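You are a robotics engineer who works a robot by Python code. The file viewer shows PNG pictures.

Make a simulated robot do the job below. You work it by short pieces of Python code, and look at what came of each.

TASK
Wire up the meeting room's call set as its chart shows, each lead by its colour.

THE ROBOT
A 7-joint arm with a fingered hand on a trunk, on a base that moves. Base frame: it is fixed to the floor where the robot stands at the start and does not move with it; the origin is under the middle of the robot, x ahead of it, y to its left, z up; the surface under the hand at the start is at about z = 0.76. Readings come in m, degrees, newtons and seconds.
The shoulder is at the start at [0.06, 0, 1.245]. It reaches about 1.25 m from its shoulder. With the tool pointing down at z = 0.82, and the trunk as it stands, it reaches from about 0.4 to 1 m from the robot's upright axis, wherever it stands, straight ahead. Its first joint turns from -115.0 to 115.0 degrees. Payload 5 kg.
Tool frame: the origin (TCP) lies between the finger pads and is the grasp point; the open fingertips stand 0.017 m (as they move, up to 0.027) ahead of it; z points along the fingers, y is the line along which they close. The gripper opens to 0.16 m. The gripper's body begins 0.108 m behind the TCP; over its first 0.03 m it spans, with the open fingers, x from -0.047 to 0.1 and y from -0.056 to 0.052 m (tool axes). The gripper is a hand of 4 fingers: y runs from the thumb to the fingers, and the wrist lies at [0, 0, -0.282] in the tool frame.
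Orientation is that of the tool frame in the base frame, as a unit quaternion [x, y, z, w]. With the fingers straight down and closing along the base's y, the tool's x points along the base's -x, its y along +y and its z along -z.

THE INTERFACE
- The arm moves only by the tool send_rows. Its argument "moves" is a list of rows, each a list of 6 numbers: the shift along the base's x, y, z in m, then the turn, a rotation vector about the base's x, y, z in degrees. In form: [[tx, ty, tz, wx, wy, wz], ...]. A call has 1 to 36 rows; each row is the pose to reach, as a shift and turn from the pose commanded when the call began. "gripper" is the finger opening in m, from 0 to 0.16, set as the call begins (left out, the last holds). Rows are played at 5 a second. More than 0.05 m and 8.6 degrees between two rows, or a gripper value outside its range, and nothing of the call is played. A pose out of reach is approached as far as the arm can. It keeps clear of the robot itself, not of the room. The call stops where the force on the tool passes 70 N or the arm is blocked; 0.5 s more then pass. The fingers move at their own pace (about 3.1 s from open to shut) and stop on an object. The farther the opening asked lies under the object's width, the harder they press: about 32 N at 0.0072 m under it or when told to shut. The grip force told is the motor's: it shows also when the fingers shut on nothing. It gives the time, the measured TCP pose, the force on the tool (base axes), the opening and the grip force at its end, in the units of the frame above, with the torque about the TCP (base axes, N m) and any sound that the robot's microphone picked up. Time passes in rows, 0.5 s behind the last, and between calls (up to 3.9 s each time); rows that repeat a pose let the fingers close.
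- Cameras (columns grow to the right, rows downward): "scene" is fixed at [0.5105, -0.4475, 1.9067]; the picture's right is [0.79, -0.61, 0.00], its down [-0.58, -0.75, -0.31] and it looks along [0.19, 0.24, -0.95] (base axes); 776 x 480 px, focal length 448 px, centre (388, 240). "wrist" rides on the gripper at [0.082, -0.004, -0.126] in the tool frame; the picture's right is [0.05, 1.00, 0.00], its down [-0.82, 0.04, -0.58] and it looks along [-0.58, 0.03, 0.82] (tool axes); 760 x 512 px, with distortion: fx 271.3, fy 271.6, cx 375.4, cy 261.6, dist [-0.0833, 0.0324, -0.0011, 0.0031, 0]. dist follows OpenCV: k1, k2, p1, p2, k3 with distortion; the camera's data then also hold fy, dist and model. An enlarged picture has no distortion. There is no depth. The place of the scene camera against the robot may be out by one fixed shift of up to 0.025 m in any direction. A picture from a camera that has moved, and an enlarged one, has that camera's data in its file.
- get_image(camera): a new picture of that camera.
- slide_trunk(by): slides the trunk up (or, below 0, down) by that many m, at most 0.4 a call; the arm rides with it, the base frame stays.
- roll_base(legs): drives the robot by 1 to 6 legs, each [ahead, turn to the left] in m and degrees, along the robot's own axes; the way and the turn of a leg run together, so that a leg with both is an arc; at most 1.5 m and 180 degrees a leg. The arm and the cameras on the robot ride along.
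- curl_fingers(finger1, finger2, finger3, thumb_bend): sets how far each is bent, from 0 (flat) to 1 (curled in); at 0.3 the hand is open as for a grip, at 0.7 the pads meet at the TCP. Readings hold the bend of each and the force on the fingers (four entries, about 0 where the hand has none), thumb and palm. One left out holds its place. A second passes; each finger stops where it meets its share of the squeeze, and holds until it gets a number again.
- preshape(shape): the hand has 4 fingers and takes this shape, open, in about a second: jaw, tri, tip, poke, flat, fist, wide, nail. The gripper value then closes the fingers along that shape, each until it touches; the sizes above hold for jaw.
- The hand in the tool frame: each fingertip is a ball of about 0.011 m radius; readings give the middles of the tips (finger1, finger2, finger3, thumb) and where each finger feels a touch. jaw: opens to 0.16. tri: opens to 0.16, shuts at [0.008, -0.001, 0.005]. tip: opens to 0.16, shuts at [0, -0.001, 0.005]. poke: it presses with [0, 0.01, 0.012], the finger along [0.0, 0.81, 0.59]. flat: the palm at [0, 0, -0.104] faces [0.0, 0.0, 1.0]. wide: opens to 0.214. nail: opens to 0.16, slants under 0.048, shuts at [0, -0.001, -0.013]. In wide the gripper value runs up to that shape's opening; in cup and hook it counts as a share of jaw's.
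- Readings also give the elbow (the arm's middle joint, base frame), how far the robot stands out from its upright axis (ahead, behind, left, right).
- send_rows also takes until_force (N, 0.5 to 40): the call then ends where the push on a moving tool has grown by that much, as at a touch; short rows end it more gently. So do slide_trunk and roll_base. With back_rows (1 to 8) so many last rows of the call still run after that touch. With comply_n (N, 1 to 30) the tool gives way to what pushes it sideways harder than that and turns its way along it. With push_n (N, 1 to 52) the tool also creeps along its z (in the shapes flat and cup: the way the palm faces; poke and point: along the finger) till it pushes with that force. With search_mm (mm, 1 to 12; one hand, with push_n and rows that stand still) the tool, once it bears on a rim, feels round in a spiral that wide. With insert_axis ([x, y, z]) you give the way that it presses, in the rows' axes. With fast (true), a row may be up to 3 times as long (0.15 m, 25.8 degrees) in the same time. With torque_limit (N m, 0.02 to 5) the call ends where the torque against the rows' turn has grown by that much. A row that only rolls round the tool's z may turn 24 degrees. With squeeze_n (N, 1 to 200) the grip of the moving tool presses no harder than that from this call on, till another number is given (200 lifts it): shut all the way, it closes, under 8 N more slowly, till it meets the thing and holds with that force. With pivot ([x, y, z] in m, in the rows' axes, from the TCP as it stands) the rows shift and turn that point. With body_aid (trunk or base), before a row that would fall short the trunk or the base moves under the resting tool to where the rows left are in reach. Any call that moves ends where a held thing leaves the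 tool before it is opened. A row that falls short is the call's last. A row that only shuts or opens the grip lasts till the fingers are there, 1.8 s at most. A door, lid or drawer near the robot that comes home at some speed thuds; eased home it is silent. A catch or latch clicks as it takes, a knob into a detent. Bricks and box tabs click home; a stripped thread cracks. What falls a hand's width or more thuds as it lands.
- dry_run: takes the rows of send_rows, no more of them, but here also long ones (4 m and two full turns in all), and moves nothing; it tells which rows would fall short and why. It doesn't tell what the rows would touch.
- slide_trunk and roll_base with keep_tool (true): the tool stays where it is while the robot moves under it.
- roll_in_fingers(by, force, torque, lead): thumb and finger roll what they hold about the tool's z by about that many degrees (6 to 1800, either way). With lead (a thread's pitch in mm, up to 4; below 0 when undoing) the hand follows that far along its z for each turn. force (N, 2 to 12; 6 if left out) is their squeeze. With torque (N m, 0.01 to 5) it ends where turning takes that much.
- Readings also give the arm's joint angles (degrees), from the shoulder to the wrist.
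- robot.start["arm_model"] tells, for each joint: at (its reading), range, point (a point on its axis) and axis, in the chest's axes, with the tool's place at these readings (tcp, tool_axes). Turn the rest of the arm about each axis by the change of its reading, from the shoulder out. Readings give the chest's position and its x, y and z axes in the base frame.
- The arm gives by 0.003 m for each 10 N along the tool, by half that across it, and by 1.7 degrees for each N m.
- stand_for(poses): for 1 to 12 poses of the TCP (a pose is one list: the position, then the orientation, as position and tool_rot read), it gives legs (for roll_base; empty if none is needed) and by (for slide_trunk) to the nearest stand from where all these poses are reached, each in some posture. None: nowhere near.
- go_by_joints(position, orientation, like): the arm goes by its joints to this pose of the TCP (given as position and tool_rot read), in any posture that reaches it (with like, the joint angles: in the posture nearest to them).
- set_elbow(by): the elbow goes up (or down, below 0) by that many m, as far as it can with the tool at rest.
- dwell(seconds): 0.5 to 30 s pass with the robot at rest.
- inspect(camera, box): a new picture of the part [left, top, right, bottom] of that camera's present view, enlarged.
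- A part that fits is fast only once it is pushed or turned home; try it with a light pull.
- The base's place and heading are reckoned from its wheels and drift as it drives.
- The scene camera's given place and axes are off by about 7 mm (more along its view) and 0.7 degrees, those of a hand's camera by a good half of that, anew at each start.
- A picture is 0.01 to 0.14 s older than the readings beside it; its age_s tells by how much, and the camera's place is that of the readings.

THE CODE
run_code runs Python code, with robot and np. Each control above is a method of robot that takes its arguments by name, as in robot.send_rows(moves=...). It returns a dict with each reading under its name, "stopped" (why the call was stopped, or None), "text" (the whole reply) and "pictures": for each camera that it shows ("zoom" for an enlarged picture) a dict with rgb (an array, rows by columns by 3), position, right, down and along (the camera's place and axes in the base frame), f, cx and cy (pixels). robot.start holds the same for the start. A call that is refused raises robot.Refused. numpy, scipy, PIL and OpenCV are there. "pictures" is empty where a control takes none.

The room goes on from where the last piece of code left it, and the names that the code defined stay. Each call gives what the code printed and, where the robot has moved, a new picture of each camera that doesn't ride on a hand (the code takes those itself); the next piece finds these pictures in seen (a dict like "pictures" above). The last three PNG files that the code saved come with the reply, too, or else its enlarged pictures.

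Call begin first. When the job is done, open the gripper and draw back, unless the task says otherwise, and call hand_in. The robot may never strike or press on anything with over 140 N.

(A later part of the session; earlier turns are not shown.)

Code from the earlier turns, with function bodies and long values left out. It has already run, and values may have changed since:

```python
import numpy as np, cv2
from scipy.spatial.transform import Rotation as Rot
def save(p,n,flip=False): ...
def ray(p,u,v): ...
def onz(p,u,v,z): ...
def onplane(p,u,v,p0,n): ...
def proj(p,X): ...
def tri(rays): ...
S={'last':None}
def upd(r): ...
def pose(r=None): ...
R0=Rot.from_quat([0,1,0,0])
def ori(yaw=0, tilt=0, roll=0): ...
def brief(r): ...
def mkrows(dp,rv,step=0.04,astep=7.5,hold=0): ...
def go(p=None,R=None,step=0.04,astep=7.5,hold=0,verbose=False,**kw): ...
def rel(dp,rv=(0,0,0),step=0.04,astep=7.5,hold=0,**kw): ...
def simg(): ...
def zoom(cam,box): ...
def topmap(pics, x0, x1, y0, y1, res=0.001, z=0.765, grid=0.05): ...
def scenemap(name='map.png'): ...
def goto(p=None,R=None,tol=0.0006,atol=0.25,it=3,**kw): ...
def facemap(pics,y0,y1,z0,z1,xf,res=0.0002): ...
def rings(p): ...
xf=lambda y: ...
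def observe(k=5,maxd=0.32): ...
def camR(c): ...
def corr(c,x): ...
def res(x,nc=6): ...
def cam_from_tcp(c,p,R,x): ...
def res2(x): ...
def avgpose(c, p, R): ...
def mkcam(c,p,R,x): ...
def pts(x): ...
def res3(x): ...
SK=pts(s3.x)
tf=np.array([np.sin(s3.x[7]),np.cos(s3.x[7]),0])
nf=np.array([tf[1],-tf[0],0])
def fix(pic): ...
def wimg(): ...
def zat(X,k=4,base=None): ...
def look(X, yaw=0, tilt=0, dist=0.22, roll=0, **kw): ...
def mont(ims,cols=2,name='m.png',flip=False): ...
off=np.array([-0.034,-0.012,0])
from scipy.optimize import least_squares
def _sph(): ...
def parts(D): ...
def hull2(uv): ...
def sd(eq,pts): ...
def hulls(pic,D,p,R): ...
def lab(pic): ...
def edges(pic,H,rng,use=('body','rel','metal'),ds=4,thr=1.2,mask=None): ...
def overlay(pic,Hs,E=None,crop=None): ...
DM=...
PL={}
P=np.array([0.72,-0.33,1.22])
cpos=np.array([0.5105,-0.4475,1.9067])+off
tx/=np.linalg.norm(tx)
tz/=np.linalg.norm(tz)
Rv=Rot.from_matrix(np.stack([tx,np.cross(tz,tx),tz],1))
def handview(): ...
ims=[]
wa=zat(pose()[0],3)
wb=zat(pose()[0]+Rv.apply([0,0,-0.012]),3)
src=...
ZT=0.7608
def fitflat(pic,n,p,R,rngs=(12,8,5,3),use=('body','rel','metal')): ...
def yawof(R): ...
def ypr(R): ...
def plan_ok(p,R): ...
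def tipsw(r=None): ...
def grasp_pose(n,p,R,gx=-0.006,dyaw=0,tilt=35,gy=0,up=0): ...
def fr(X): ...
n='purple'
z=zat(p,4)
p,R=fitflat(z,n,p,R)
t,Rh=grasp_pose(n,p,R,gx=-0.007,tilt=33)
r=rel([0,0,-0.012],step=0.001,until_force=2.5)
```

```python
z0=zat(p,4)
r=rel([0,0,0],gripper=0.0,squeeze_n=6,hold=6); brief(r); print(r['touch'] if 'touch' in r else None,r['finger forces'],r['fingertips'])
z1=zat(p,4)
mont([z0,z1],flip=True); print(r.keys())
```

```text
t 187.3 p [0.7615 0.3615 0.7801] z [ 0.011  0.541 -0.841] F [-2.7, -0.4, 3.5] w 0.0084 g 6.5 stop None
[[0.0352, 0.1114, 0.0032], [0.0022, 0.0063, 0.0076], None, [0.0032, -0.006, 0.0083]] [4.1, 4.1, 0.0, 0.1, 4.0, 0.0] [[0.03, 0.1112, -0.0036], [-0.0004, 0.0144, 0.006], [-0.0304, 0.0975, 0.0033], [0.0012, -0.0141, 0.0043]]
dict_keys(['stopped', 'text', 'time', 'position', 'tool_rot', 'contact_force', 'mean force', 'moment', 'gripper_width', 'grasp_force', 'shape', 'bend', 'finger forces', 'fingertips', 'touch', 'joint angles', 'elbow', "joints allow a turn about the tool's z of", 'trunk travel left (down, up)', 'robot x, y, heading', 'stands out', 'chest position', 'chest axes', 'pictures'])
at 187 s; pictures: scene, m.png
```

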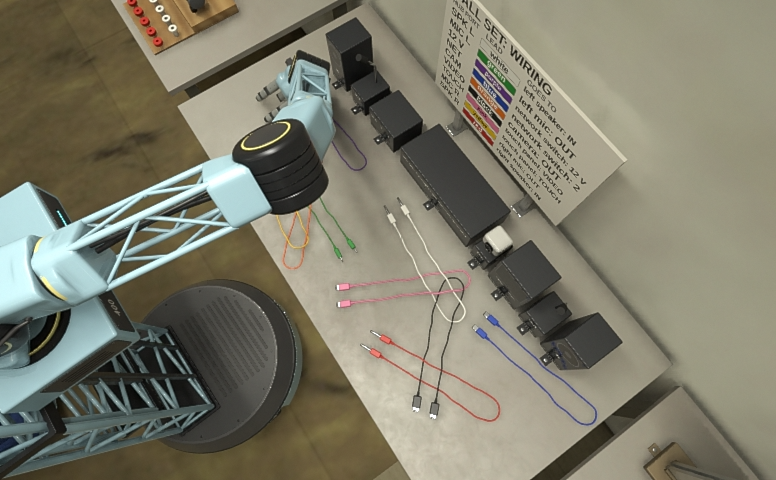

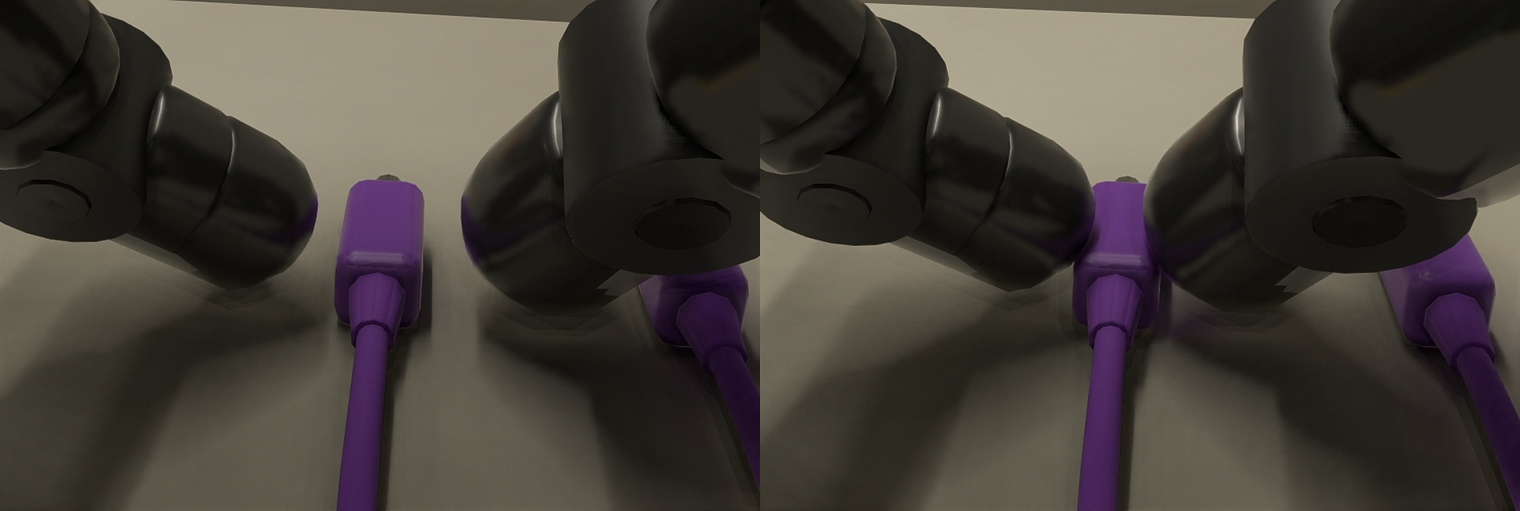

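```python
src='''
def st(r=None):
    r=r or S['last']
    print('t',r['time'],'p',np.array(r['position']),'F',r.get('mean force',r['contact_force']),'w',r['gripper_width'],'g',r['grasp_force'],'ff',r['finger forces'][:5],'touch',r.get('touch'),'STOP' if r['stopped'] else '',(r['stopped'] or '')[:70], [ (k,r[k]) for k in r if 'sound' in k or 'heard' in k])
'''
open('h9.py','w').write(src); exec(src)
r=rel([0,0,0],gripper=0.0,squeeze_n=15,hold=3); st(); print(r['fingertips']); z0=zat(pose()[0],4)
r=rel([0,0,0.03],step=0.005,hold=2); st(); print(r['fingertips']); z1=zat(pose()[0],4)
mont([z0,z1],flip=True)
```

```text
t 188.6 p [0.7634 0.3604 0.7831] F [-1.63, -0.02, 7.32] w 0.0058 g 15.3 ff [3.0, 0.1, 0.0, 0.0, 0.1] touch [[0.0354, 0.1078, 0.0056], None, None, None]   []
[[0.0298, 0.1094, -0.002], [-0.0002, 0.0077, 0.003], [-0.0304, 0.0975, 0.0033], [0.0, -0.0096, 0.002]]
t 189.8 p [0.7632 0.3612 0.7912] F [-0.7, -0.2, -0.6] w 0.0049 g 15.0 ff [0.0, 0.0, 0.0, 0.2, 0.1] touch None STOP stopped in row 4: the held thing left the tool; the commanded pose is  []
[[0.0295, 0.1068, -0.0012], [-0.0002, 0.0077, 0.003], [-0.0299, 0.0949, 0.0042], [0.0, -0.0096, 0.002]]
at 190 s; pictures: scene, m.png
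```

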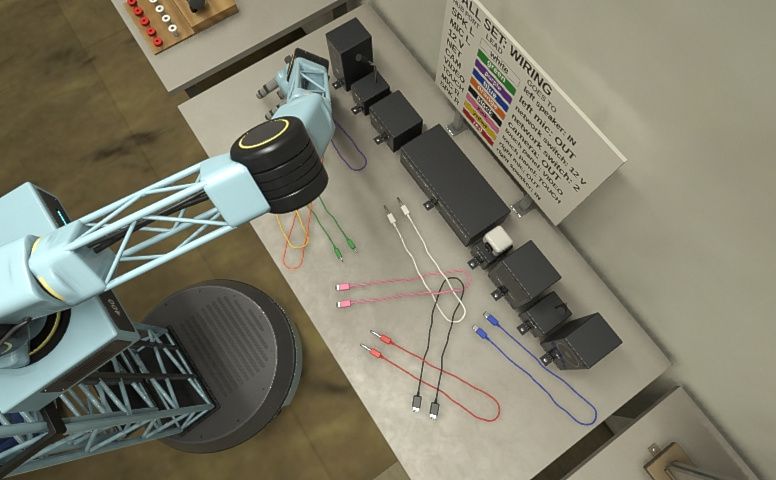

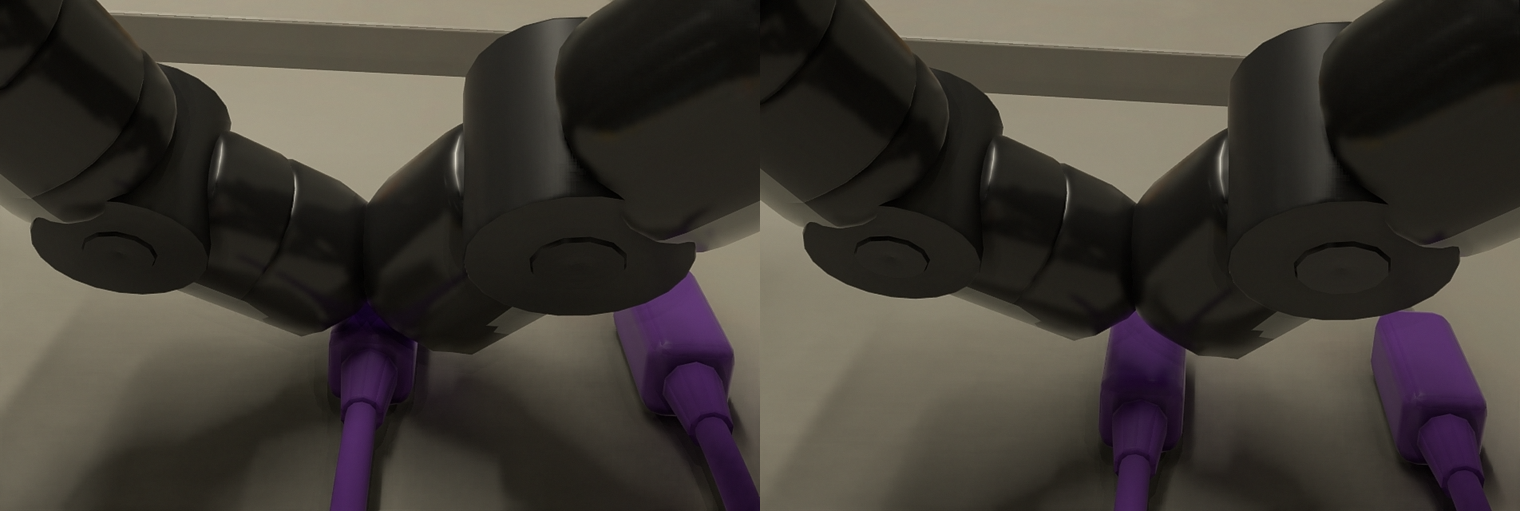

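```python
r=rel([0,0,0.025],gripper=0.022,squeeze_n=5,hold=3)
z=zat(p,4); p,R=fitflat(z,n,p,R,rngs=(20,12,8,5,3)); print(p,ypr(R))
t,Rh=grasp_pose(n,p,R,gx=-0.004,tilt=0)
r=goto(t+[0,0,0.03],Rh,it=1); z=zat(p,4); p,R=fitflat(z,n,p,R); print(p,ypr(R)); ov=overlay(z,[hulls(z,DM[n],p,R)])
t,Rh=grasp_pose(n,p,R,gx=-0.004,tilt=0)
r=goto(t+[0,0,0.008],Rh,it=1); st()
r=rel([0,0,-0.012],step=0.001,until_force=3); st(); print(r['fingertips'])
r=rel([0,0,0],gripper=0.0,squeeze_n=5,push_n=3,hold=6); st(); print(r['fingertips']); z0=zat(pose()[0],4)
r=rel([0,0,0.024],step=0.006,hold=2); st(); print(r['fingertips']); z1=zat(pose()[0],4)
mont([ov,z0,z1],flip=True)
```

```text
[0.7654 0.3708 0.7667] [86.6  0.   0. ]
[0.7649 0.371  0.7667] [86.5  0.   0. ]
t 195.9 p [0.7649 0.367  0.7872] F [0.4, 0.0, -0.2] w 0.0207 g 0.2 ff [0.0, 0.0, 0.1, 0.0, 0.0] touch None   []
t 198.3 p [0.7657 0.3676 0.7795] F [-0.1, 0.7, 2.0] w 0.0219 g 0.0 ff [0.0, 0.9, 0.0, 0.0, 0.5] touch [None, [0.0023, 0.0198, 0.0188], None, [0.0024, -0.03, 0.0161]] STOP stopped in row 10: the force on the tool changed by as much as was ask []
[[0.0302, 0.1225, -0.0128], [0.0004, 0.0221, 0.0066], [-0.0302, 0.1248, -0.0148], [0.0004, -0.0251, 0.004]]
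t 200.6 p [0.767  0.3666 0.7787] F [0.11, -0.07, 2.95] w 0.0083 g 4.9 ff [0.0, 4.3, 0.0, 0.0, 6.4] touch [None, [-0.0006, 0.0044, 0.0073], None, [0.0006, -0.0114, 0.0108]]   []
[[0.0299, 0.1013, 0.0008], [0.0001, 0.0132, 0.0061], [-0.0309, 0.0993, 0.0015], [0.0003, -0.0183, 0.0043]]
t 202.0 p [0.7659 0.3675 0.8016] F [0.19, 0.39, 0.05] w 0.0077 g 5.3 ff [0.1, 3.9, 0.0, 0.1, 3.8] touch [None, [0.0003, 0.0037, 0.0066], None, [0.0004, -0.008, 0.0068]]   []
[[0.0301, 0.1002, 0.0014], [0.0001, 0.0132, 0.0061], [-0.0309, 0.0993, 0.0015], [0.0003, -0.0183, 0.0043]]
at 202 s; pictures: scene, m.png
```

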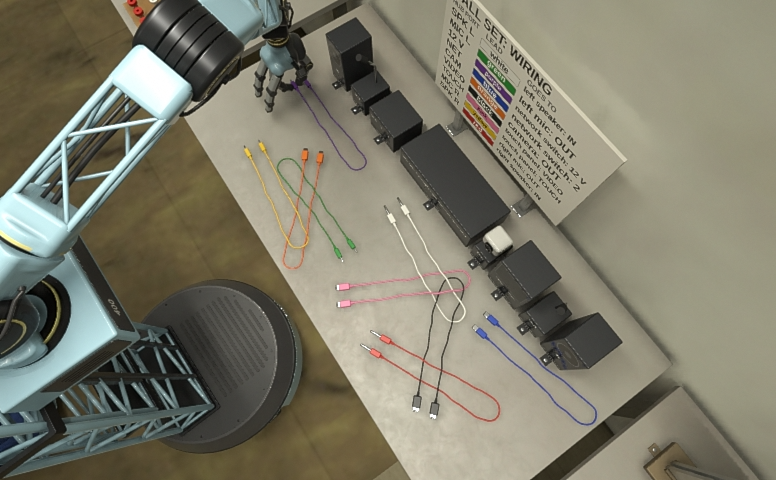

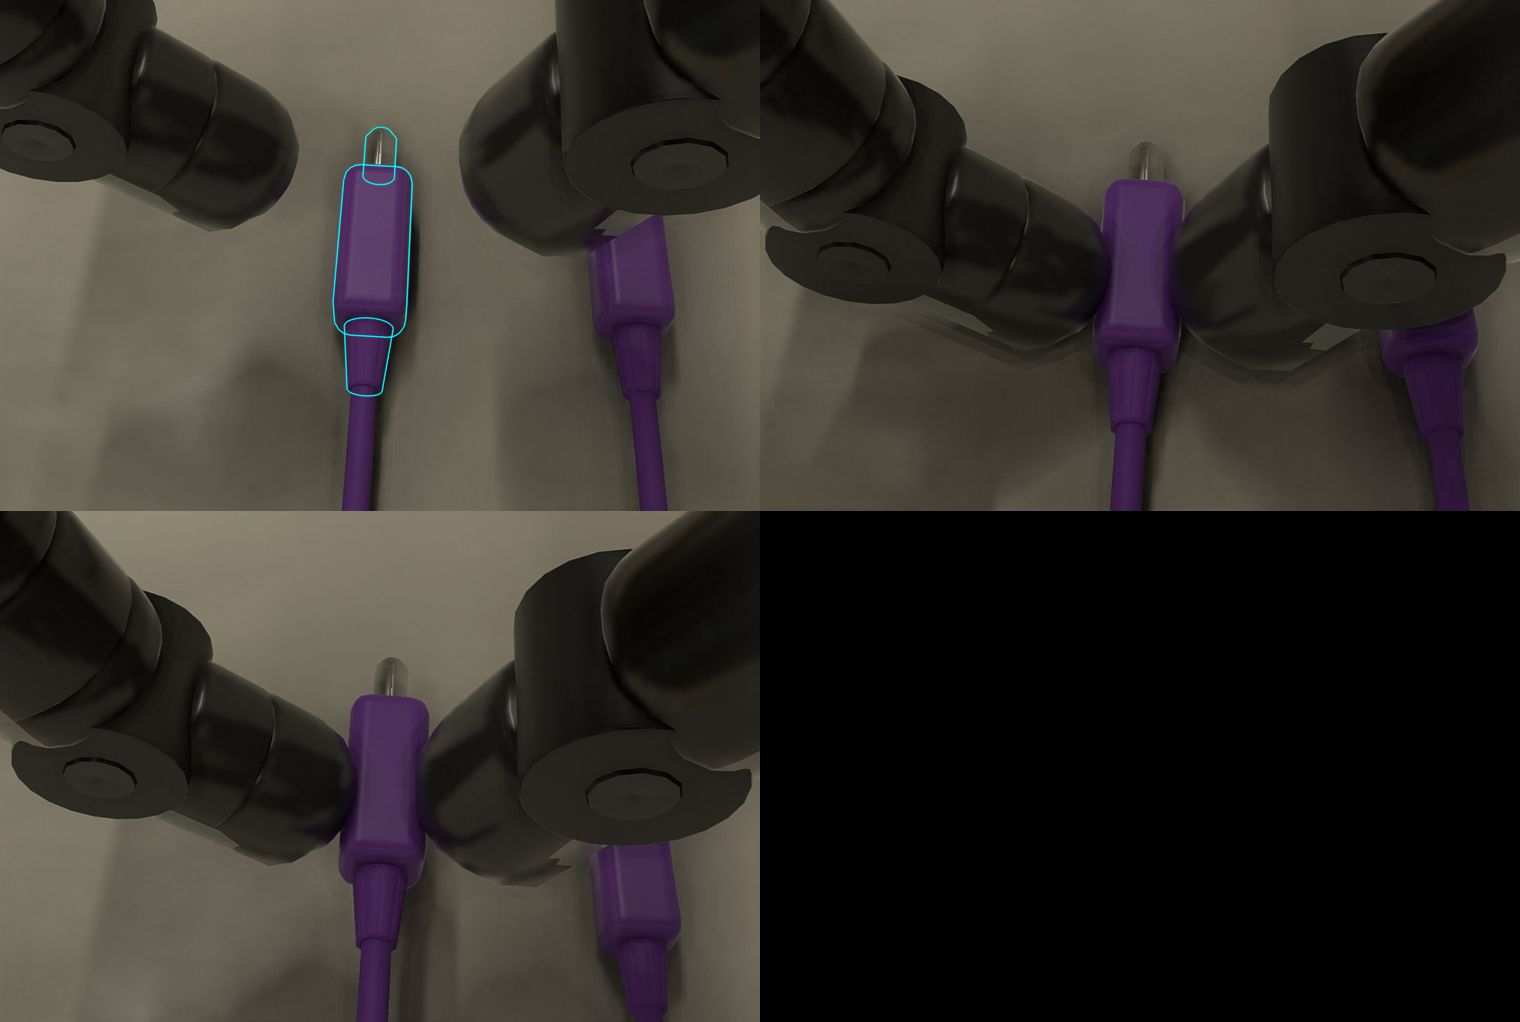

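```python
src='''
def rays(pic,P):
    d=pic['along']+np.outer((P[:,0]-pic['cx'])/pic['f'],pic['right'])+np.outer((P[:,1]-pic['cy'])/pic['f'],pic['down'])
    return d/np.linalg.norm(d,axis=1)[:,None]
def occl(pic,D,p,R,balls):
    o=pic['position']; ax=R.apply([1,0,0]); Ri=R.inv()
    hb=np.array([D['L'],D['W'],D['H']])/2
    def mask(P,k):
        d=rays(pic,P); ok=np.ones(len(P),bool)
        ts=np.linalg.norm(p-o)+np.arange(-0.04,0.06,0.001)
        Q=Ri.apply((o+d[:,None]*ts[None,:,None]-p).reshape(-1,3)).reshape(len(P),-1,3)
        if k=='body': dist=np.linalg.norm(np.maximum(np.abs(Q)-(hb-D['r']),0),axis=-1)
        else:
            lo,hi=(hb[0],hb[0]+D['ml']) if k=='metal' else (-hb[0]-D['rl'],-hb[0])
            dist=np.sqrt(Q[...,1]**2+Q[...,2]**2+(Q[...,0]-np.clip(Q[...,0],lo,hi))**2)
        tp=ts[dist.argmin(1)]
        for c,rad in balls:
            b=d@(c-o); q=np.linalg.norm(c-o)**2-b*b; hit=q<rad*rad
            te=b-np.sqrt(np.maximum(rad*rad-q,0))
            ok&=~(hit&(te<tp+0.001))
        return ok
    return mask
def ballsof(pic,r=None):
    r=r or S['last']; T=np.array(r['fingertips']); out=[]
    for i,rad,u in ((1,0.0125,[0,0.74,-0.67]),(3,0.0145,[0,-0.545,-0.84])):
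        for s in (0,0.012,0.024): out.append((pic['tcp']+pic['R'].apply(T[i]+s*np.array(u)),rad))
    return out
def fit6(pics,n,p,R,rngs=(20,14,9,6,4,3),use=('body','rel','metal'),sp=0.003,sa=8,balls=True,show=False):
    D=DM[n]; x=np.zeros(6); pics=pics if isinstance(pics,list) else [pics]
    un=lambda x:(p+x[:3],R*Rot.from_rotvec(x[3:]/0.02))
    for rng in rngs:
        pp,RR=un(x)
        E=[edges(pic,hulls(pic,D,pp,RR),rng,use,mask=occl(pic,D,pp,RR,ballsof(pic)) if balls else None) for pic in pics]
        def f(x):
            o=[]
            for pic,e in zip(pics,E):
                H=hulls(pic,D,*un(x)); o+=[sd(H[k][1],e[k]) for k in e]
            return np.concatenate(o+[x[:3]/sp,x[3:]/0.02/np.radians(sa)])
        s=least_squares(f,x,loss='cauchy',f_scale=max(0.7,rng/4),x_scale=0.001,max_nfev=15); x=s.x
    pp,RR=un(x); S['fitq']=(len(s.fun)-6,float(np.mean(np.abs(s.fun[:-6])<1.2)))
    S['ov']=[overlay(pic,[hulls(pic,D,pp,RR)],[e]) for pic,e in zip(pics,E)]
    return pp,RR
def inhand(n,k=5,**kw):
    # S['ih']=(p,R) of the plug in the tool frame
    w=wimg(); q,Q=S['ih']; z=zat(w['tcp']+w['R'].apply(q),k,w)
    pp,RR=fit6(z,n,z['tcp']+z['R'].apply(q),z['R']*Q,**kw)
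    S['ih']=(z['R'].inv().apply(pp-z['tcp']),z['R'].inv()*RR); S['z']=z
    print('in hand',(S['ih'][0]*1000).round(1),'ypr rel',ypr(R0*S['ih'][1]),'world',pp,ypr(RR),'q',S['fitq'])
    return pp,RR
def crop(im,w=380,h=400):
    H,W=im.shape[:2]; return im[(H-h)//2:(H+h)//2,(W-w)//2:(W+w)//2]
'''
open('h10.py','w').write(src); exec(src)
S['ih']=(np.array([-0.004,-0.002,0.012]),R0.inv())
ims=[]
inhand(n); ims.append(crop(S['ov'][0]))
rel([-0.03,0,0],step=0.01); rel([0,0,-0.018],step=0.01,hold=1); st()
for sq in (8,12,18):
    r=rel([0,0,0],gripper=0.0,squeeze_n=sq,hold=5); st(); print(r['fingertips'])
    inhand(n); ims.append(crop(S['ov'][0]))
    if r['stopped']: break
mont(ims,4,flip=True)
```

```text
in hand [-3.6 -1.1 11.3] ypr rel [-0.1  0.3  1.3] world [0.767  0.3706 0.7904] [86.7  0.2  1.3] q (116, 0.8793103448275862)
t 203.9 p [0.7367 0.3662 0.7836] F [0.0, -1.0, 0.9] w 0.0072 g 5.1 ff [0.0, 4.5, 0.0, 0.0, 4.2] touch [None, [-0.0003, 0.005, 0.0064], None, [0.0005, -0.0068, 0.0069]]   []
t 205.2 p [0.7366 0.3664 0.7833] F [-0.18, -0.05, -0.12] w 0.0078 g 8.2 ff [0.1, 7.3, 0.0, 0.0, 6.9] touch [None, [-0.0003, 0.0045, 0.0072], None, [-0.0003, -0.0074, 0.0069]]   []
[[0.0301, 0.0946, 0.0047], [0.0003, 0.0135, 0.0059], [-0.0295, 0.0943, 0.0038], [0.0003, -0.017, 0.0035]]
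in hand [-3.4 -0.7 10.9] ypr rel [0.  0.5 2. ] world [0.7379 0.3702 0.7729] [86.8  0.4  2. ] q (103, 0.970873786407767)
t 206.5 p [0.7366 0.3665 0.7833] F [-0.08, 0.0, -0.15] w 0.0068 g 12.1 ff [0.0, 10.2, 0.1, 0.1, 9.9] touch [None, [0.0001, 0.0048, 0.0073], None, [0.0, -0.0068, 0.0067]]   []
[[0.0301, 0.0946, 0.0047], [-0.0003, 0.0125, 0.0062], [-0.0295, 0.0943, 0.0038], [0.0003, -0.017, 0.0035]]
in hand [-3.4 -0.7 10.9] ypr rel [0.  0.6 2.2] world [0.7378 0.3703 0.7728] [86.8  0.5  2.2] q (99, 0.9494949494949495)
t 207.8 p [0.7366 0.3664 0.7833] F [0.11, 0.03, -0.22] w 0.0074 g 17.7 ff [0.0, 16.1, 0.1, 0.0, 15.0] touch [None, [-0.0003, 0.0051, 0.006], None, [-0.0002, -0.0067, 0.0067]]   []
[[0.0301, 0.0946, 0.0047], [-0.0003, 0.0125, 0.0062], [-0.0295, 0.0943, 0.0038], [-0.0004, -0.0158, 0.0033]]
in hand [-3.4 -0.5 10.7] ypr rel [0.  0.7 2.4] world [0.7376 0.3702 0.773 ] [86.8  0.5  2.4] q (97, 0.9690721649484536)
at 208 s; pictures: scene, m.png
```

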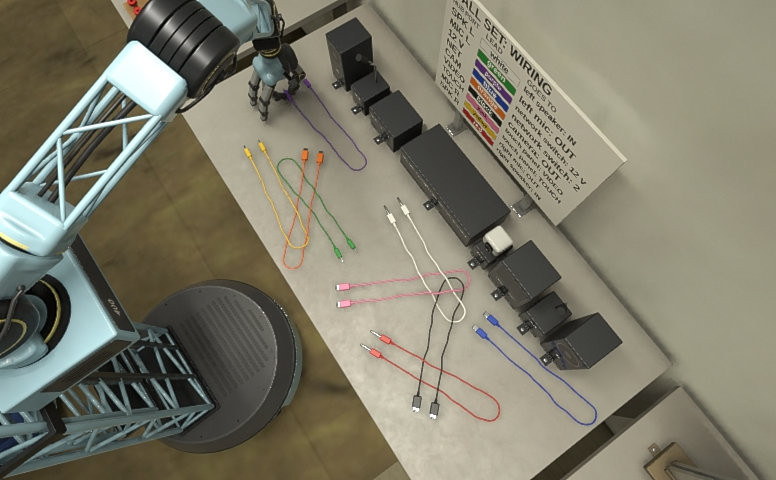

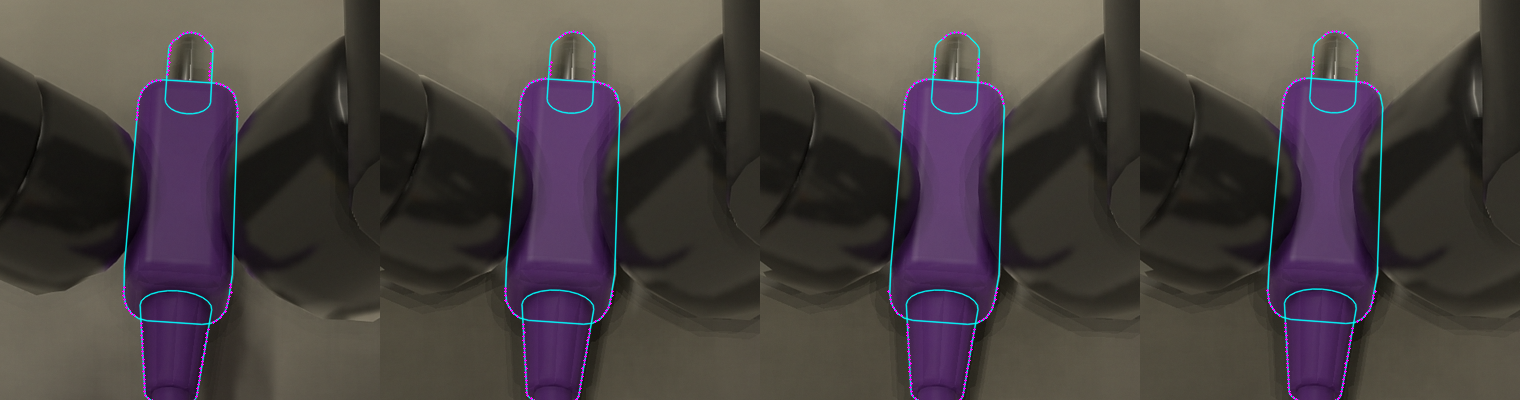

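```python
r=upd(robot.curl_fingers(finger1=0,finger3=0)); st(); print(r['fingertips'],r['bend'],r['shape'])
r=upd(robot.dwell(seconds=3)); st(); print(r['fingertips'],r['bend'])
inhand(n)
r=rel([0,0,0.02],hold=2); st(); print(r['fingertips'],r['bend'])
inhand(n); mont([S['ov'][0],wimg()],flip=True)
```

```text
t 208.8 p [0.7366 0.3665 0.7833] F [0.05, 0.1, -0.08] w 0.1257 g 16.0 ff [0.0, 16.1, 0.0, 0.0, 15.0] touch [None, [0.0006, 0.0048, 0.0066], None, [-0.0002, -0.0068, 0.0071]]   []
[[0.0298, 0.1207, -0.0113], [-0.0003, 0.0125, 0.0062], [-0.0296, 0.1208, -0.0106], [-0.0004, -0.0158, 0.0033]] [0.05, 0.69, 0.05, 0.67] fingers
t 211.8 p [0.7366 0.3665 0.7833] F [0.03, 0.12, -0.17] w 0.1291 g 15.2 ff [0.0, 16.2, 0.0, 0.0, 15.0] touch [None, [0.0008, 0.0052, 0.0056], None, [0.0004, -0.0072, 0.0071]]   []
[[0.0302, 0.1231, -0.015], [-0.0003, 0.0125, 0.0062], [-0.0299, 0.1229, -0.013], [-0.0004, -0.0158, 0.0033]] [0.03, 0.69, 0.03, 0.67]
in hand [-3.3 -0.5 10.6] ypr rel [0.  0.8 2.6] world [0.7376 0.3702 0.7731] [86.7  0.7  2.7] q (97, 0.979381443298969)
t 212.5 p [0.737  0.367  0.8032] F [-0.3, -0.51, 0.26] w 0.1291 g 15.5 ff [0.1, 16.1, 0.0, 0.0, 15.0] touch [None, [0.0, 0.0048, 0.0061], None, [-0.0007, -0.0073, 0.0073]]   []
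[[0.0302, 0.1231, -0.015], [-0.0003, 0.0125, 0.0062], [-0.0299, 0.1229, -0.013], [-0.0004, -0.0158, 0.0033]] [0.03, 0.69, 0.03, 0.67]
in hand [-3.8 -0.4 11.4] ypr rel [ 0.  -0.   2.1] world [0.7377 0.3707 0.7922] [86.8 -0.2  2. ] q (105, 0.8761904761904762)
at 213 s; pictures: scene, m.png
```

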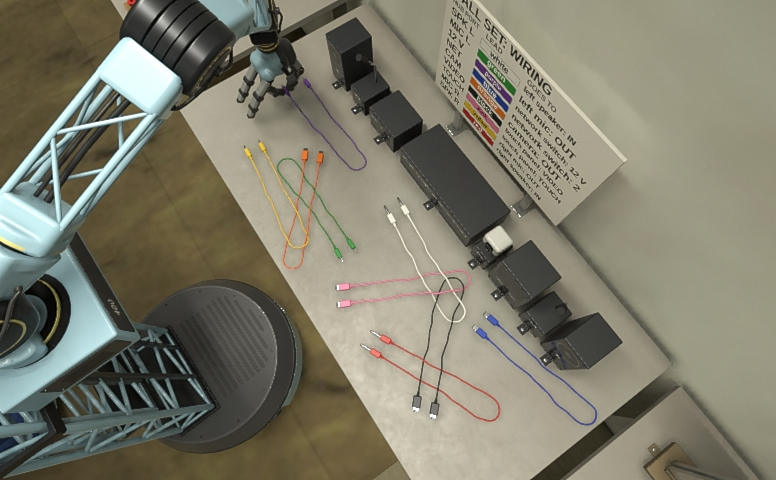

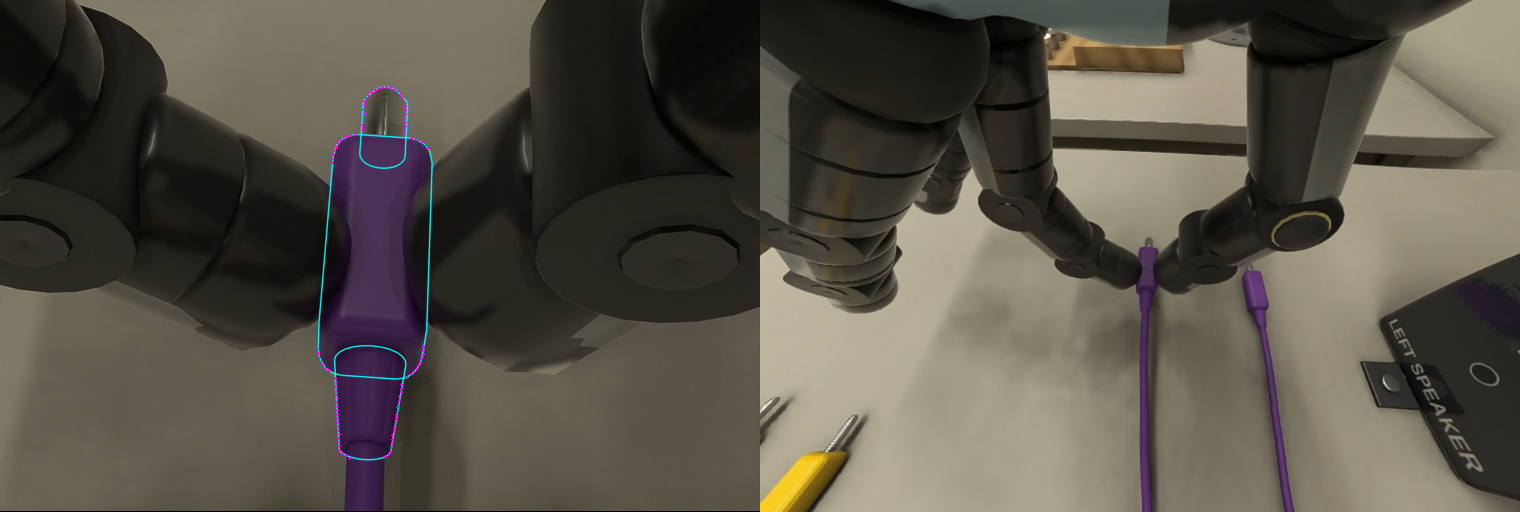

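```python
p0=pose()[0]
rel([-0.01,-0.02,0]); r=rel([0,0,-0.018],step=0.006); r=rel([0,0,-0.008],step=0.001,until_force=2); st()
pp,RR=inhand(n)
r=upd(robot.curl_fingers(finger2=0.63,thumb_bend=0.63)); st(); print(r['fingertips'],r['bend'])
r=rel([0,0,0.04],step=0.01,hold=1)
z=zat(pp,4); p,R=fitflat(z,n,pp,RR); print(p,ypr(R)); ov=overlay(z,[hulls(z,DM[n],p,R)])
rel([0,0,0.03])
for kw in (dict(finger3=0.8),dict(finger3=0.9),dict(finger3=1),dict(finger3=1),dict(finger2=0.66,thumb_bend=0.66),dict(finger1=0)):
    r=upd(robot.curl_fingers(**kw)); print(kw,r['fingertips'],r['bend'],r['finger forces'])
mont([ov,wimg()],flip=True)
```

```text
t 216.9 p [0.7252 0.3471 0.7798] F [0.3, 0.3, 0.9] w 0.1287 g 16.4 ff [0.0, 16.9, 0.0, 0.0, 15.8] touch [None, [0.0, 0.0051, 0.0067], None, [0.0002, -0.0071, 0.0075]] STOP stopped in row 8: the force on the tool changed by as much as was aske []
in hand [-3.5 -0.4 10.9] ypr rel [-0.   0.6  1.9] world [0.7258 0.3509 0.7682] [86.7  0.4  1.9] q (92, 0.9891304347826086)
t 218.1 p [0.7253 0.3473 0.7797] F [-0.22, 0.05, 0.41] w 0.1439 g 0.1 ff [0.1, 0.1, 0.0, 0.1, 0.9] touch [None, None, None, [0.0033, -0.0298, 0.0196]]   []
[[0.0304, 0.128, -0.0181], [0.0, 0.0237, 0.0068], [-0.0299, 0.1264, -0.016], [-0.0002, -0.0257, 0.004]] [0.0, 0.63, 0.0, 0.63]
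[0.7278 0.3518 0.7667] [86.8  0.   0. ]
{'finger3': 0.8} [[0.0301, 0.1277, -0.0169], [0.0, 0.0237, 0.0068], [-0.0303, 0.0955, 0.005], [-0.0002, -0.0257, 0.004]] [0.0, 0.63, 0.27, 0.63] [0.0, 0.0, 0.0, 0.1, 0.0, 0.0]
{'finger3': 0.9} [[0.0301, 0.1277, -0.0169], [0.0, 0.0237, 0.0068], [-0.0305, 0.0588, 0.0152], [-0.0002, -0.0257, 0.004]] [0.0, 0.63, 0.44, 0.63] [0.0, 0.1, 0.1, 0.0, 0.0, 0.0]
{'finger3': 1} [[0.0301, 0.1277, -0.0169], [0.0, 0.0237, 0.0068], [-0.0302, 0.0193, 0.011], [-0.0002, -0.0257, 0.004]] [0.0, 0.63, 0.64, 0.63] [0.0, 0.0, 0.1, 0.0, 0.0, 0.1]
{'finger3': 1} [[0.0301, 0.1277, -0.0169], [0.0, 0.0237, 0.0068], [-0.03, -0.0153, -0.0065], [-0.0002, -0.0257, 0.004]] [0.0, 0.63, 0.8, 0.63] [0.1, 0.1, 0.0, 0.0, 0.0, 0.1]
{'finger2': 0.66, 'thumb_bend': 0.66} [[0.0301, 0.1277, -0.0169], [0.0, 0.0192, 0.0061], [-0.0303, -0.0224, -0.0195], [-0.0008, -0.0209, 0.0047]] [0.0, 0.66, 0.86, 0.66] [0.0, 0.0, 0.0, 0.1, 0.0, 0.1]
{'finger1': 0} [[0.0301, 0.1277, -0.0169], [0.0, 0.0192, 0.0061], [-0.0303, -0.0266, -0.0302], [-0.0008, -0.0209, 0.0047]] [0.0, 0.66, 0.91, 0.66] [0.0, 0.1, 0.1, 0.1, 0.0, 0.1]
at 228 s; pictures: scene, m.png
```

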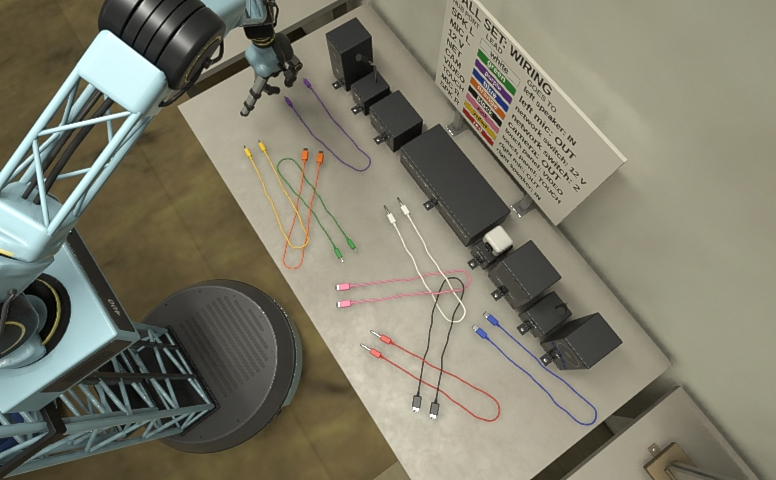

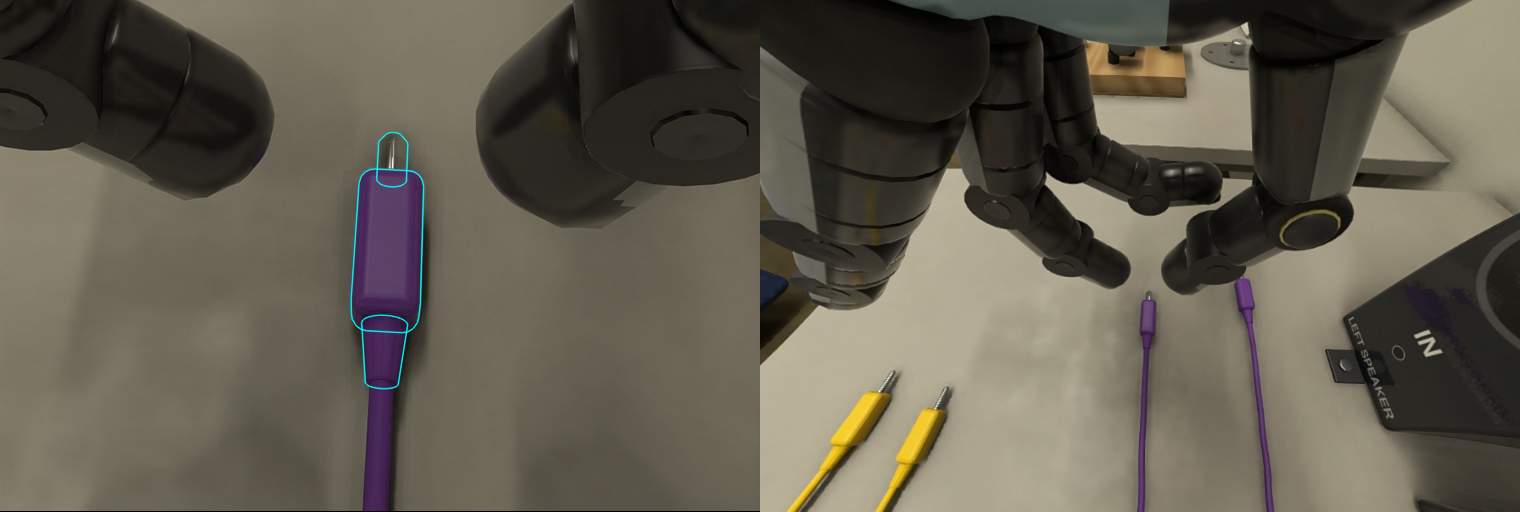

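```python
for i in range(2):
    r=upd(robot.dwell(seconds=2)); print(r['fingertips'],r['bend'])
go([0.68,0.2,1.05],ori(40,10)); go([0.68,-0.2,1.15],ori(-10,50)); r=go(P,Rv,hold=2); print(r['fingertips'],r['bend'],r['joint angles'])
a=handview()
r=upd(robot.curl_fingers(finger3=1)); r=upd(robot.dwell(seconds=2)); print(r['fingertips'],r['bend'])
mont([a,wimg()['rgb'][::-1,::-1]])
```

```text
[[0.0301, 0.1277, -0.0169], [0.0, 0.0192, 0.0061], [-0.0301, -0.0255, -0.0503], [-0.0008, -0.0209, 0.0047]] [0.0, 0.66, 0.99, 0.66]
[[0.0301, 0.1277, -0.0169], [0.0, 0.0192, 0.0061], [-0.0292, -0.0261, -0.0538], [-0.0008, -0.0209, 0.0047]] [0.0, 0.66, 1.0, 0.66]
[[0.0301, 0.1277, -0.0169], [0.0, 0.0192, 0.0061], [-0.0292, -0.0261, -0.0538], [0.0002, -0.0198, 0.0037]] [0.0, 0.66, 1.0, 0.66] [21.3, 41.0, -3.8, 131.6, 5.9, -94.3, -69.7]
[[0.0301, 0.1277, -0.0169], [0.0, 0.0192, 0.0061], [-0.0292, -0.0261, -0.0538], [0.0002, -0.0198, 0.0037]] [0.0, 0.66, 1.0, 0.66]
at 243 s; pictures: scene, m.png
```

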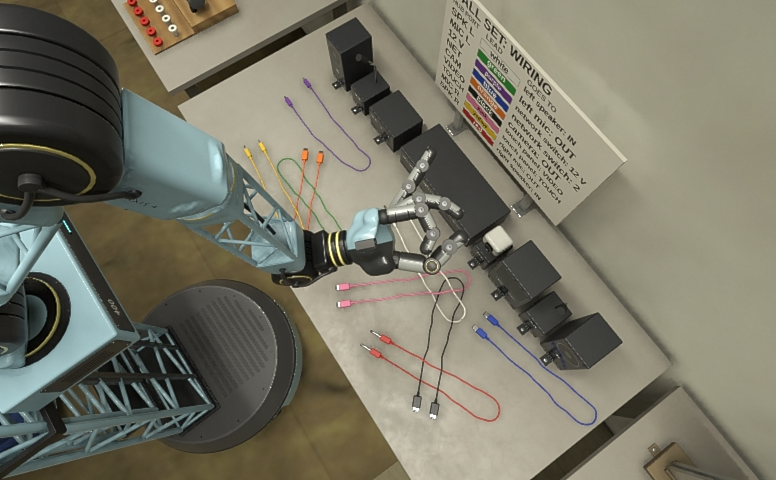

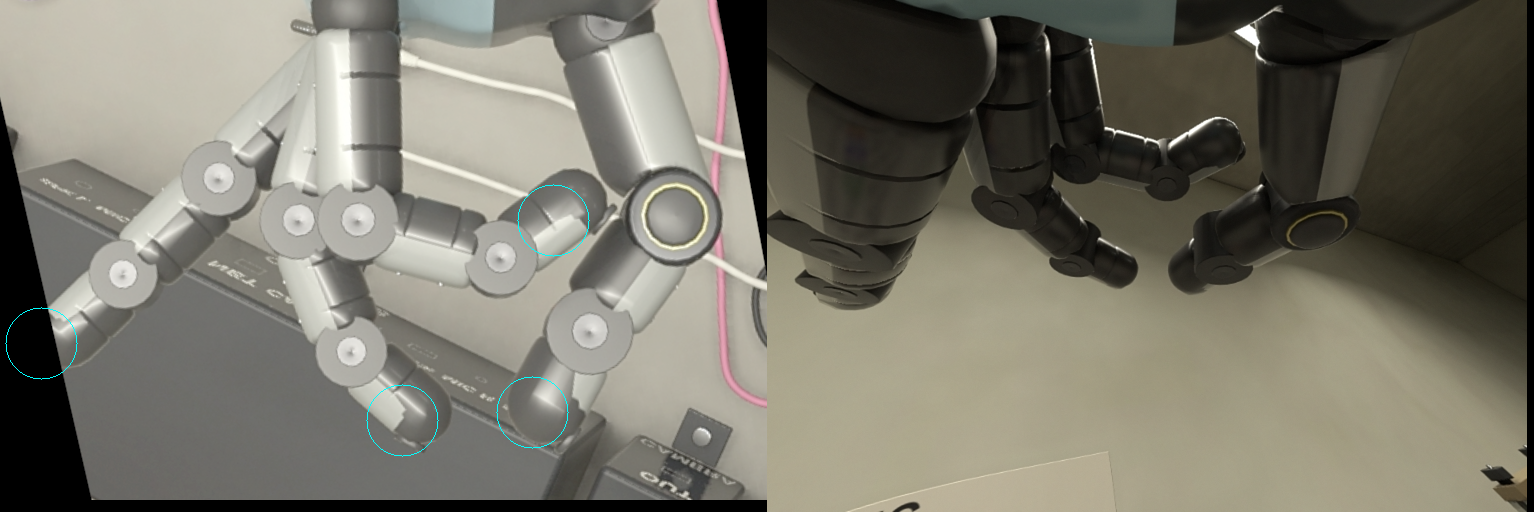

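```python
src='''
def bend_for(w):  # opening (m) to bend
    return float(np.interp(w,[0,0.012,0.02,0.03,0.04,0.16],[0.70,0.674,0.654,0.63,0.605,0.3]))
def curl(**kw): return upd(robot.curl_fingers(**kw))
def dwell(s=0.5): return upd(robot.dwell(seconds=s))
def openw(w):
    b=bend_for(w); return curl(finger2=b,thumb_bend=b)
def squeeze(f,b=0.76):
    rel([0,0,0],squeeze_n=f); r=curl(finger2=b,thumb_bend=b); return r
def touchdown(f=3,pre=0.0,maxd=0.014):
    r=rel([0,0,-maxd],step=0.001,until_force=f)
    if pre: r=rel([0,0,-pre],hold=2)
    return r
'''
open('h11.py','w').write(src); exec(src)
go([0.68,-0.2,1.15],ori(-10,30)); go([0.70,0.25,0.95],ori(50,25))
openw(0.022)
t,Rh=grasp_pose(n,p,R,gx=-0.007,tilt=25)
r=goto(t+[0,0,0.03],Rh,it=1); z=zat(p,4); p,R=fitflat(z,n,p,R); print(p,ypr(R))
t,Rh=grasp_pose(n,p,R,gx=-0.007,tilt=25)
r=goto(t+[0,0,0.008],Rh,it=1); st()
r=touchdown(3,0.002); st(); print(r['fingertips'])
r=squeeze(8); st(); r=dwell(1); st(); print(r['fingertips'],r['bend']); z0=zat(pose()[0],4)
p1,R1=pose(); S['ih']=(R1.inv().apply(p-p1),R1.inv()*R); inhand(n)
r=rel([0,0,0.01],step=0.003,hold=2); st(); inhand(n); z1=S['ov'][0]
mont([z0,z1],flip=True)
```

```text
[0.7284 0.3501 0.7667] [86.9  0.   0. ]
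t 253.8 p [0.7279 0.3407 0.786 ] F [0.3, 0.0, -0.9] w 0.1412 g 0.1 ff [0.0, 0.0, 0.0, 0.1, 0.0] touch None   []
t 257.1 p [0.731  0.3405 0.7809] F [1.37, 0.07, 6.19] w 0.1399 g 4.7 ff [0.0, 0.0, 0.1, 0.0, 9.5] touch [None, None, None, [0.0078, -0.0263, 0.0201]]   []
[[0.0301, 0.1277, -0.0169], [-0.0008, 0.023, 0.007], [-0.0292, -0.0261, -0.0538], [-0.0001, -0.0233, 0.0057]]
t 259.1 p [0.7279 0.3399 0.7785] F [1.28, 0.43, 4.81] w 0.1386 g 3.1 ff [0.1, 1.3, 0.0, 0.0, 4.0] touch [None, [0.0028, 0.0021, 0.0076], None, [0.0058, -0.0156, 0.0137]]   []
t 260.2 p [0.728  0.3398 0.7788] F [1.13, -0.16, 4.16] w 0.1388 g 3.2 ff [0.0, 1.9, 0.0, 0.0, 5.2] touch [None, [0.0033, 0.0023, 0.0071], None, [0.0052, -0.0135, 0.0141]]   []
[[0.0301, 0.1288, -0.0189], [0.0, 0.0078, 0.0009], [-0.0292, -0.0261, -0.0538], [0.0003, -0.0184, 0.0032]] [0.0, 0.72, 1.0, 0.37]
in hand [-3.4 -3.  14.7] ypr rel [-7.1 32.6 10.9] world [0.7329 0.3497 0.767 ] [80.5  7.7 13.8] q (38, 0.8157894736842105)
t 261.5 p [0.7296 0.3419 0.7874] F [0.22, 0.21, -0.43] w 0.1359 g 2.9 ff [0.1, 3.1, 0.1, 0.1, 2.9] touch [None, [0.0014, 0.0044, 0.0121], None, [0.0014, -0.0067, 0.0078]]   []
in hand [ 4.4 -3.7  4.8] ypr rel [-8.5 38.3  4.2] world [0.7329 0.3402 0.7818] [79.8 13.5  8. ] q (59, 0.5084745762711864)
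at 262 s; pictures: scene, m.png
```

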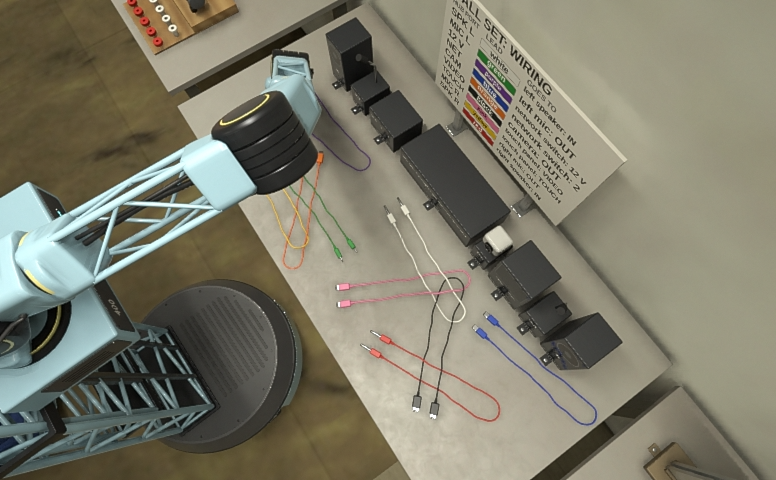

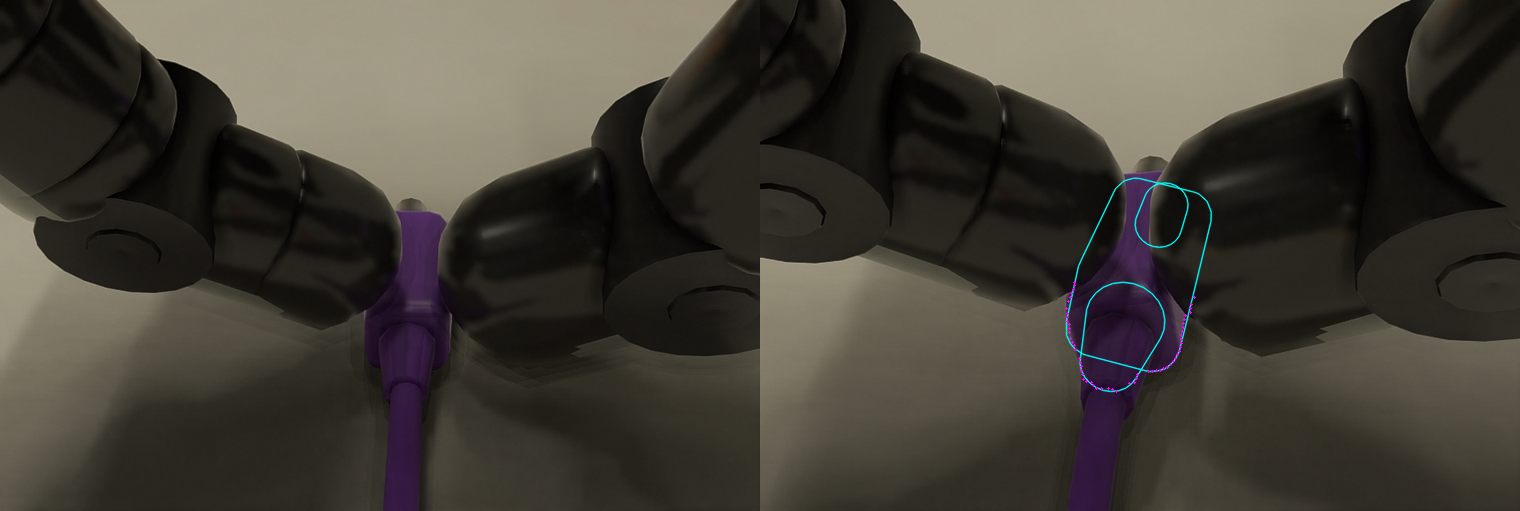

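```python
src='''
def diag_pose(n,p,R,fb=0.0,ta=0.006,tilt=0):
    # fb: finger ball's middle behind the body's rear (m, <0: ahead of it); ta: thumb ahead of the rear
    D=DM[n]; a=np.sqrt(max(0.0092**2-max(fb,0)**2,0))
    F=np.array([-D['L']/2-fb,D['W']/2+a,0]); T=np.array([-D['L']/2+ta,-D['W']/2-0.0108,0])
    d=F-T; psi=np.degrees(np.arctan2(-d[0],d[1])); Rh=ori(yawof(R)+psi,tilt)
    t=p+R.apply((F+T)/2)-Rh.apply([0,-0.001,0.005]); t[2]=ZT+0.0187+0.008*np.sin(np.radians(abs(tilt)))
    return t,Rh,psi,np.linalg.norm(d)-0.0235
def locate(n,p,R,rngs=(16,12,8,5,3),k=4):
    z=zat(p,k); p,R=fitflat(z,n,p,R,rngs=rngs); S['lov']=overlay(z,[hulls(z,DM[n],p,R)]); print('located',p,round(yawof(R),1)); return p,R
def grab(n,p,R,fb,ta,tilt=0,extra=0.008,push=3,sq=5):
    t,Rh,psi,w=diag_pose(n,p,R,fb,ta,tilt); print('psi',round(psi,1),'w',round(w,4))
    goto(t+[0,0,0.006],Rh,it=1,gripper=float(w+extra),step=0.015,hold=1)
    r=touchdown(2.5); st()
    p1,R1=pose(); S['ih']=(R1.inv().apply(p-p1)+[0,0,-0.001],R1.inv()*R)
    r=rel([0,0,0],gripper=0.0,squeeze_n=sq,push_n=push,hold=6); st(); print(r['fingertips'],r['bend'])
    return r
'''
open('h12.py','w').write(src); exec(src)
r=touchdown(1.5,maxd=0.008); st()
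openw(0.024); dwell(0.5); rel([0,0,0.05],step=0.01)
upd(robot.preshape(shape='tip')); dwell(2); r=rel([0,0,0],gripper=0.024,hold=3); print(r['fingertips'],r['bend'])
t,Rh,psi,w=diag_pose(n,p,R,0.005,0.005); goto(t+[0,0,0.03],Rh,it=1)
p,R=locate(n,p,R,(25,16,12,8,5,3)); ims=[crop(S['lov'])]
grab(n,p,R,0.005,0.005); inhand(n); ims.append(crop(S['ov'][0]))
r=rel([0,0,0.006],step=0.003,hold=2); st(); inhand(n); ims.append(crop(S['ov'][0]))
mont(ims,4,flip=True)
```

```text
t 263.6 p [0.7287 0.3408 0.7825] F [-0.1, 0.8, 1.2] w 0.1356 g 3.5 ff [0.1, 3.8, 0.0, 0.0, 3.4] touch [None, [0.0021, 0.0056, 0.0119], None, [0.0016, -0.0062, 0.0082]] STOP stopped in row 8: the force on the tool changed by as much as was aske []
[[0.0298, 0.1248, -0.0149], [0.0004, 0.0216, 0.0053], [-0.0302, 0.1236, -0.0135], [-0.0002, -0.025, 0.0044]] [0.01, 0.64, 0.02, 0.64]
located [0.7306 0.3516 0.7667] 82.4
psi 18.3 w 0.0083
t 280.6 p [0.7289 0.339  0.7781] F [-1.8, 0.3, 0.1] w 0.0172 g 0.1 ff [0.0, 0.0, 0.0, 0.0, 0.1] touch None STOP stopped in row 10: the force on the tool changed by as much as was ask []
t 283.4 p [0.7285 0.3387 0.7787] F [-0.42, -0.3, 3.05] w 0.0093 g 4.6 ff [0.0, 5.0, 0.0, 0.1, 5.8] touch [None, [-0.0011, 0.0057, 0.0062], None, [-0.002, -0.0103, 0.0096]]   []
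[[0.0301, 0.1006, 0.0013], [0.0003, 0.0136, 0.0057], [-0.0306, 0.1, 0.0022], [0.0001, -0.0166, 0.0044]] [0.23, 0.69, 0.23, 0.67]
in hand [-12.3  -3.7  10.9] ypr rel [-15.7   0.5  -1.4] world [0.73   0.3514 0.768 ] [85.1  0.4 -1.4] q (94, 0.9468085106382979)
t 284.7 p [0.7291 0.3388 0.783 ] F [0.17, -0.09, 1.5] w 0.0064 g 4.5 ff [0.1, 2.0, 0.1, 0.0, 2.2] touch [None, [-0.0016, 0.003, 0.01], None, [-0.001, -0.0064, 0.0119]]   []
in hand [-14.1  -3.3  12.6] ypr rel [-10.5   0.9 -52.8] world [0.7302 0.3535 0.7705] [ 90.4   0.8 -52.8] q (70, 0.9571428571428572)
at 285 s; pictures: scene, m.png
```

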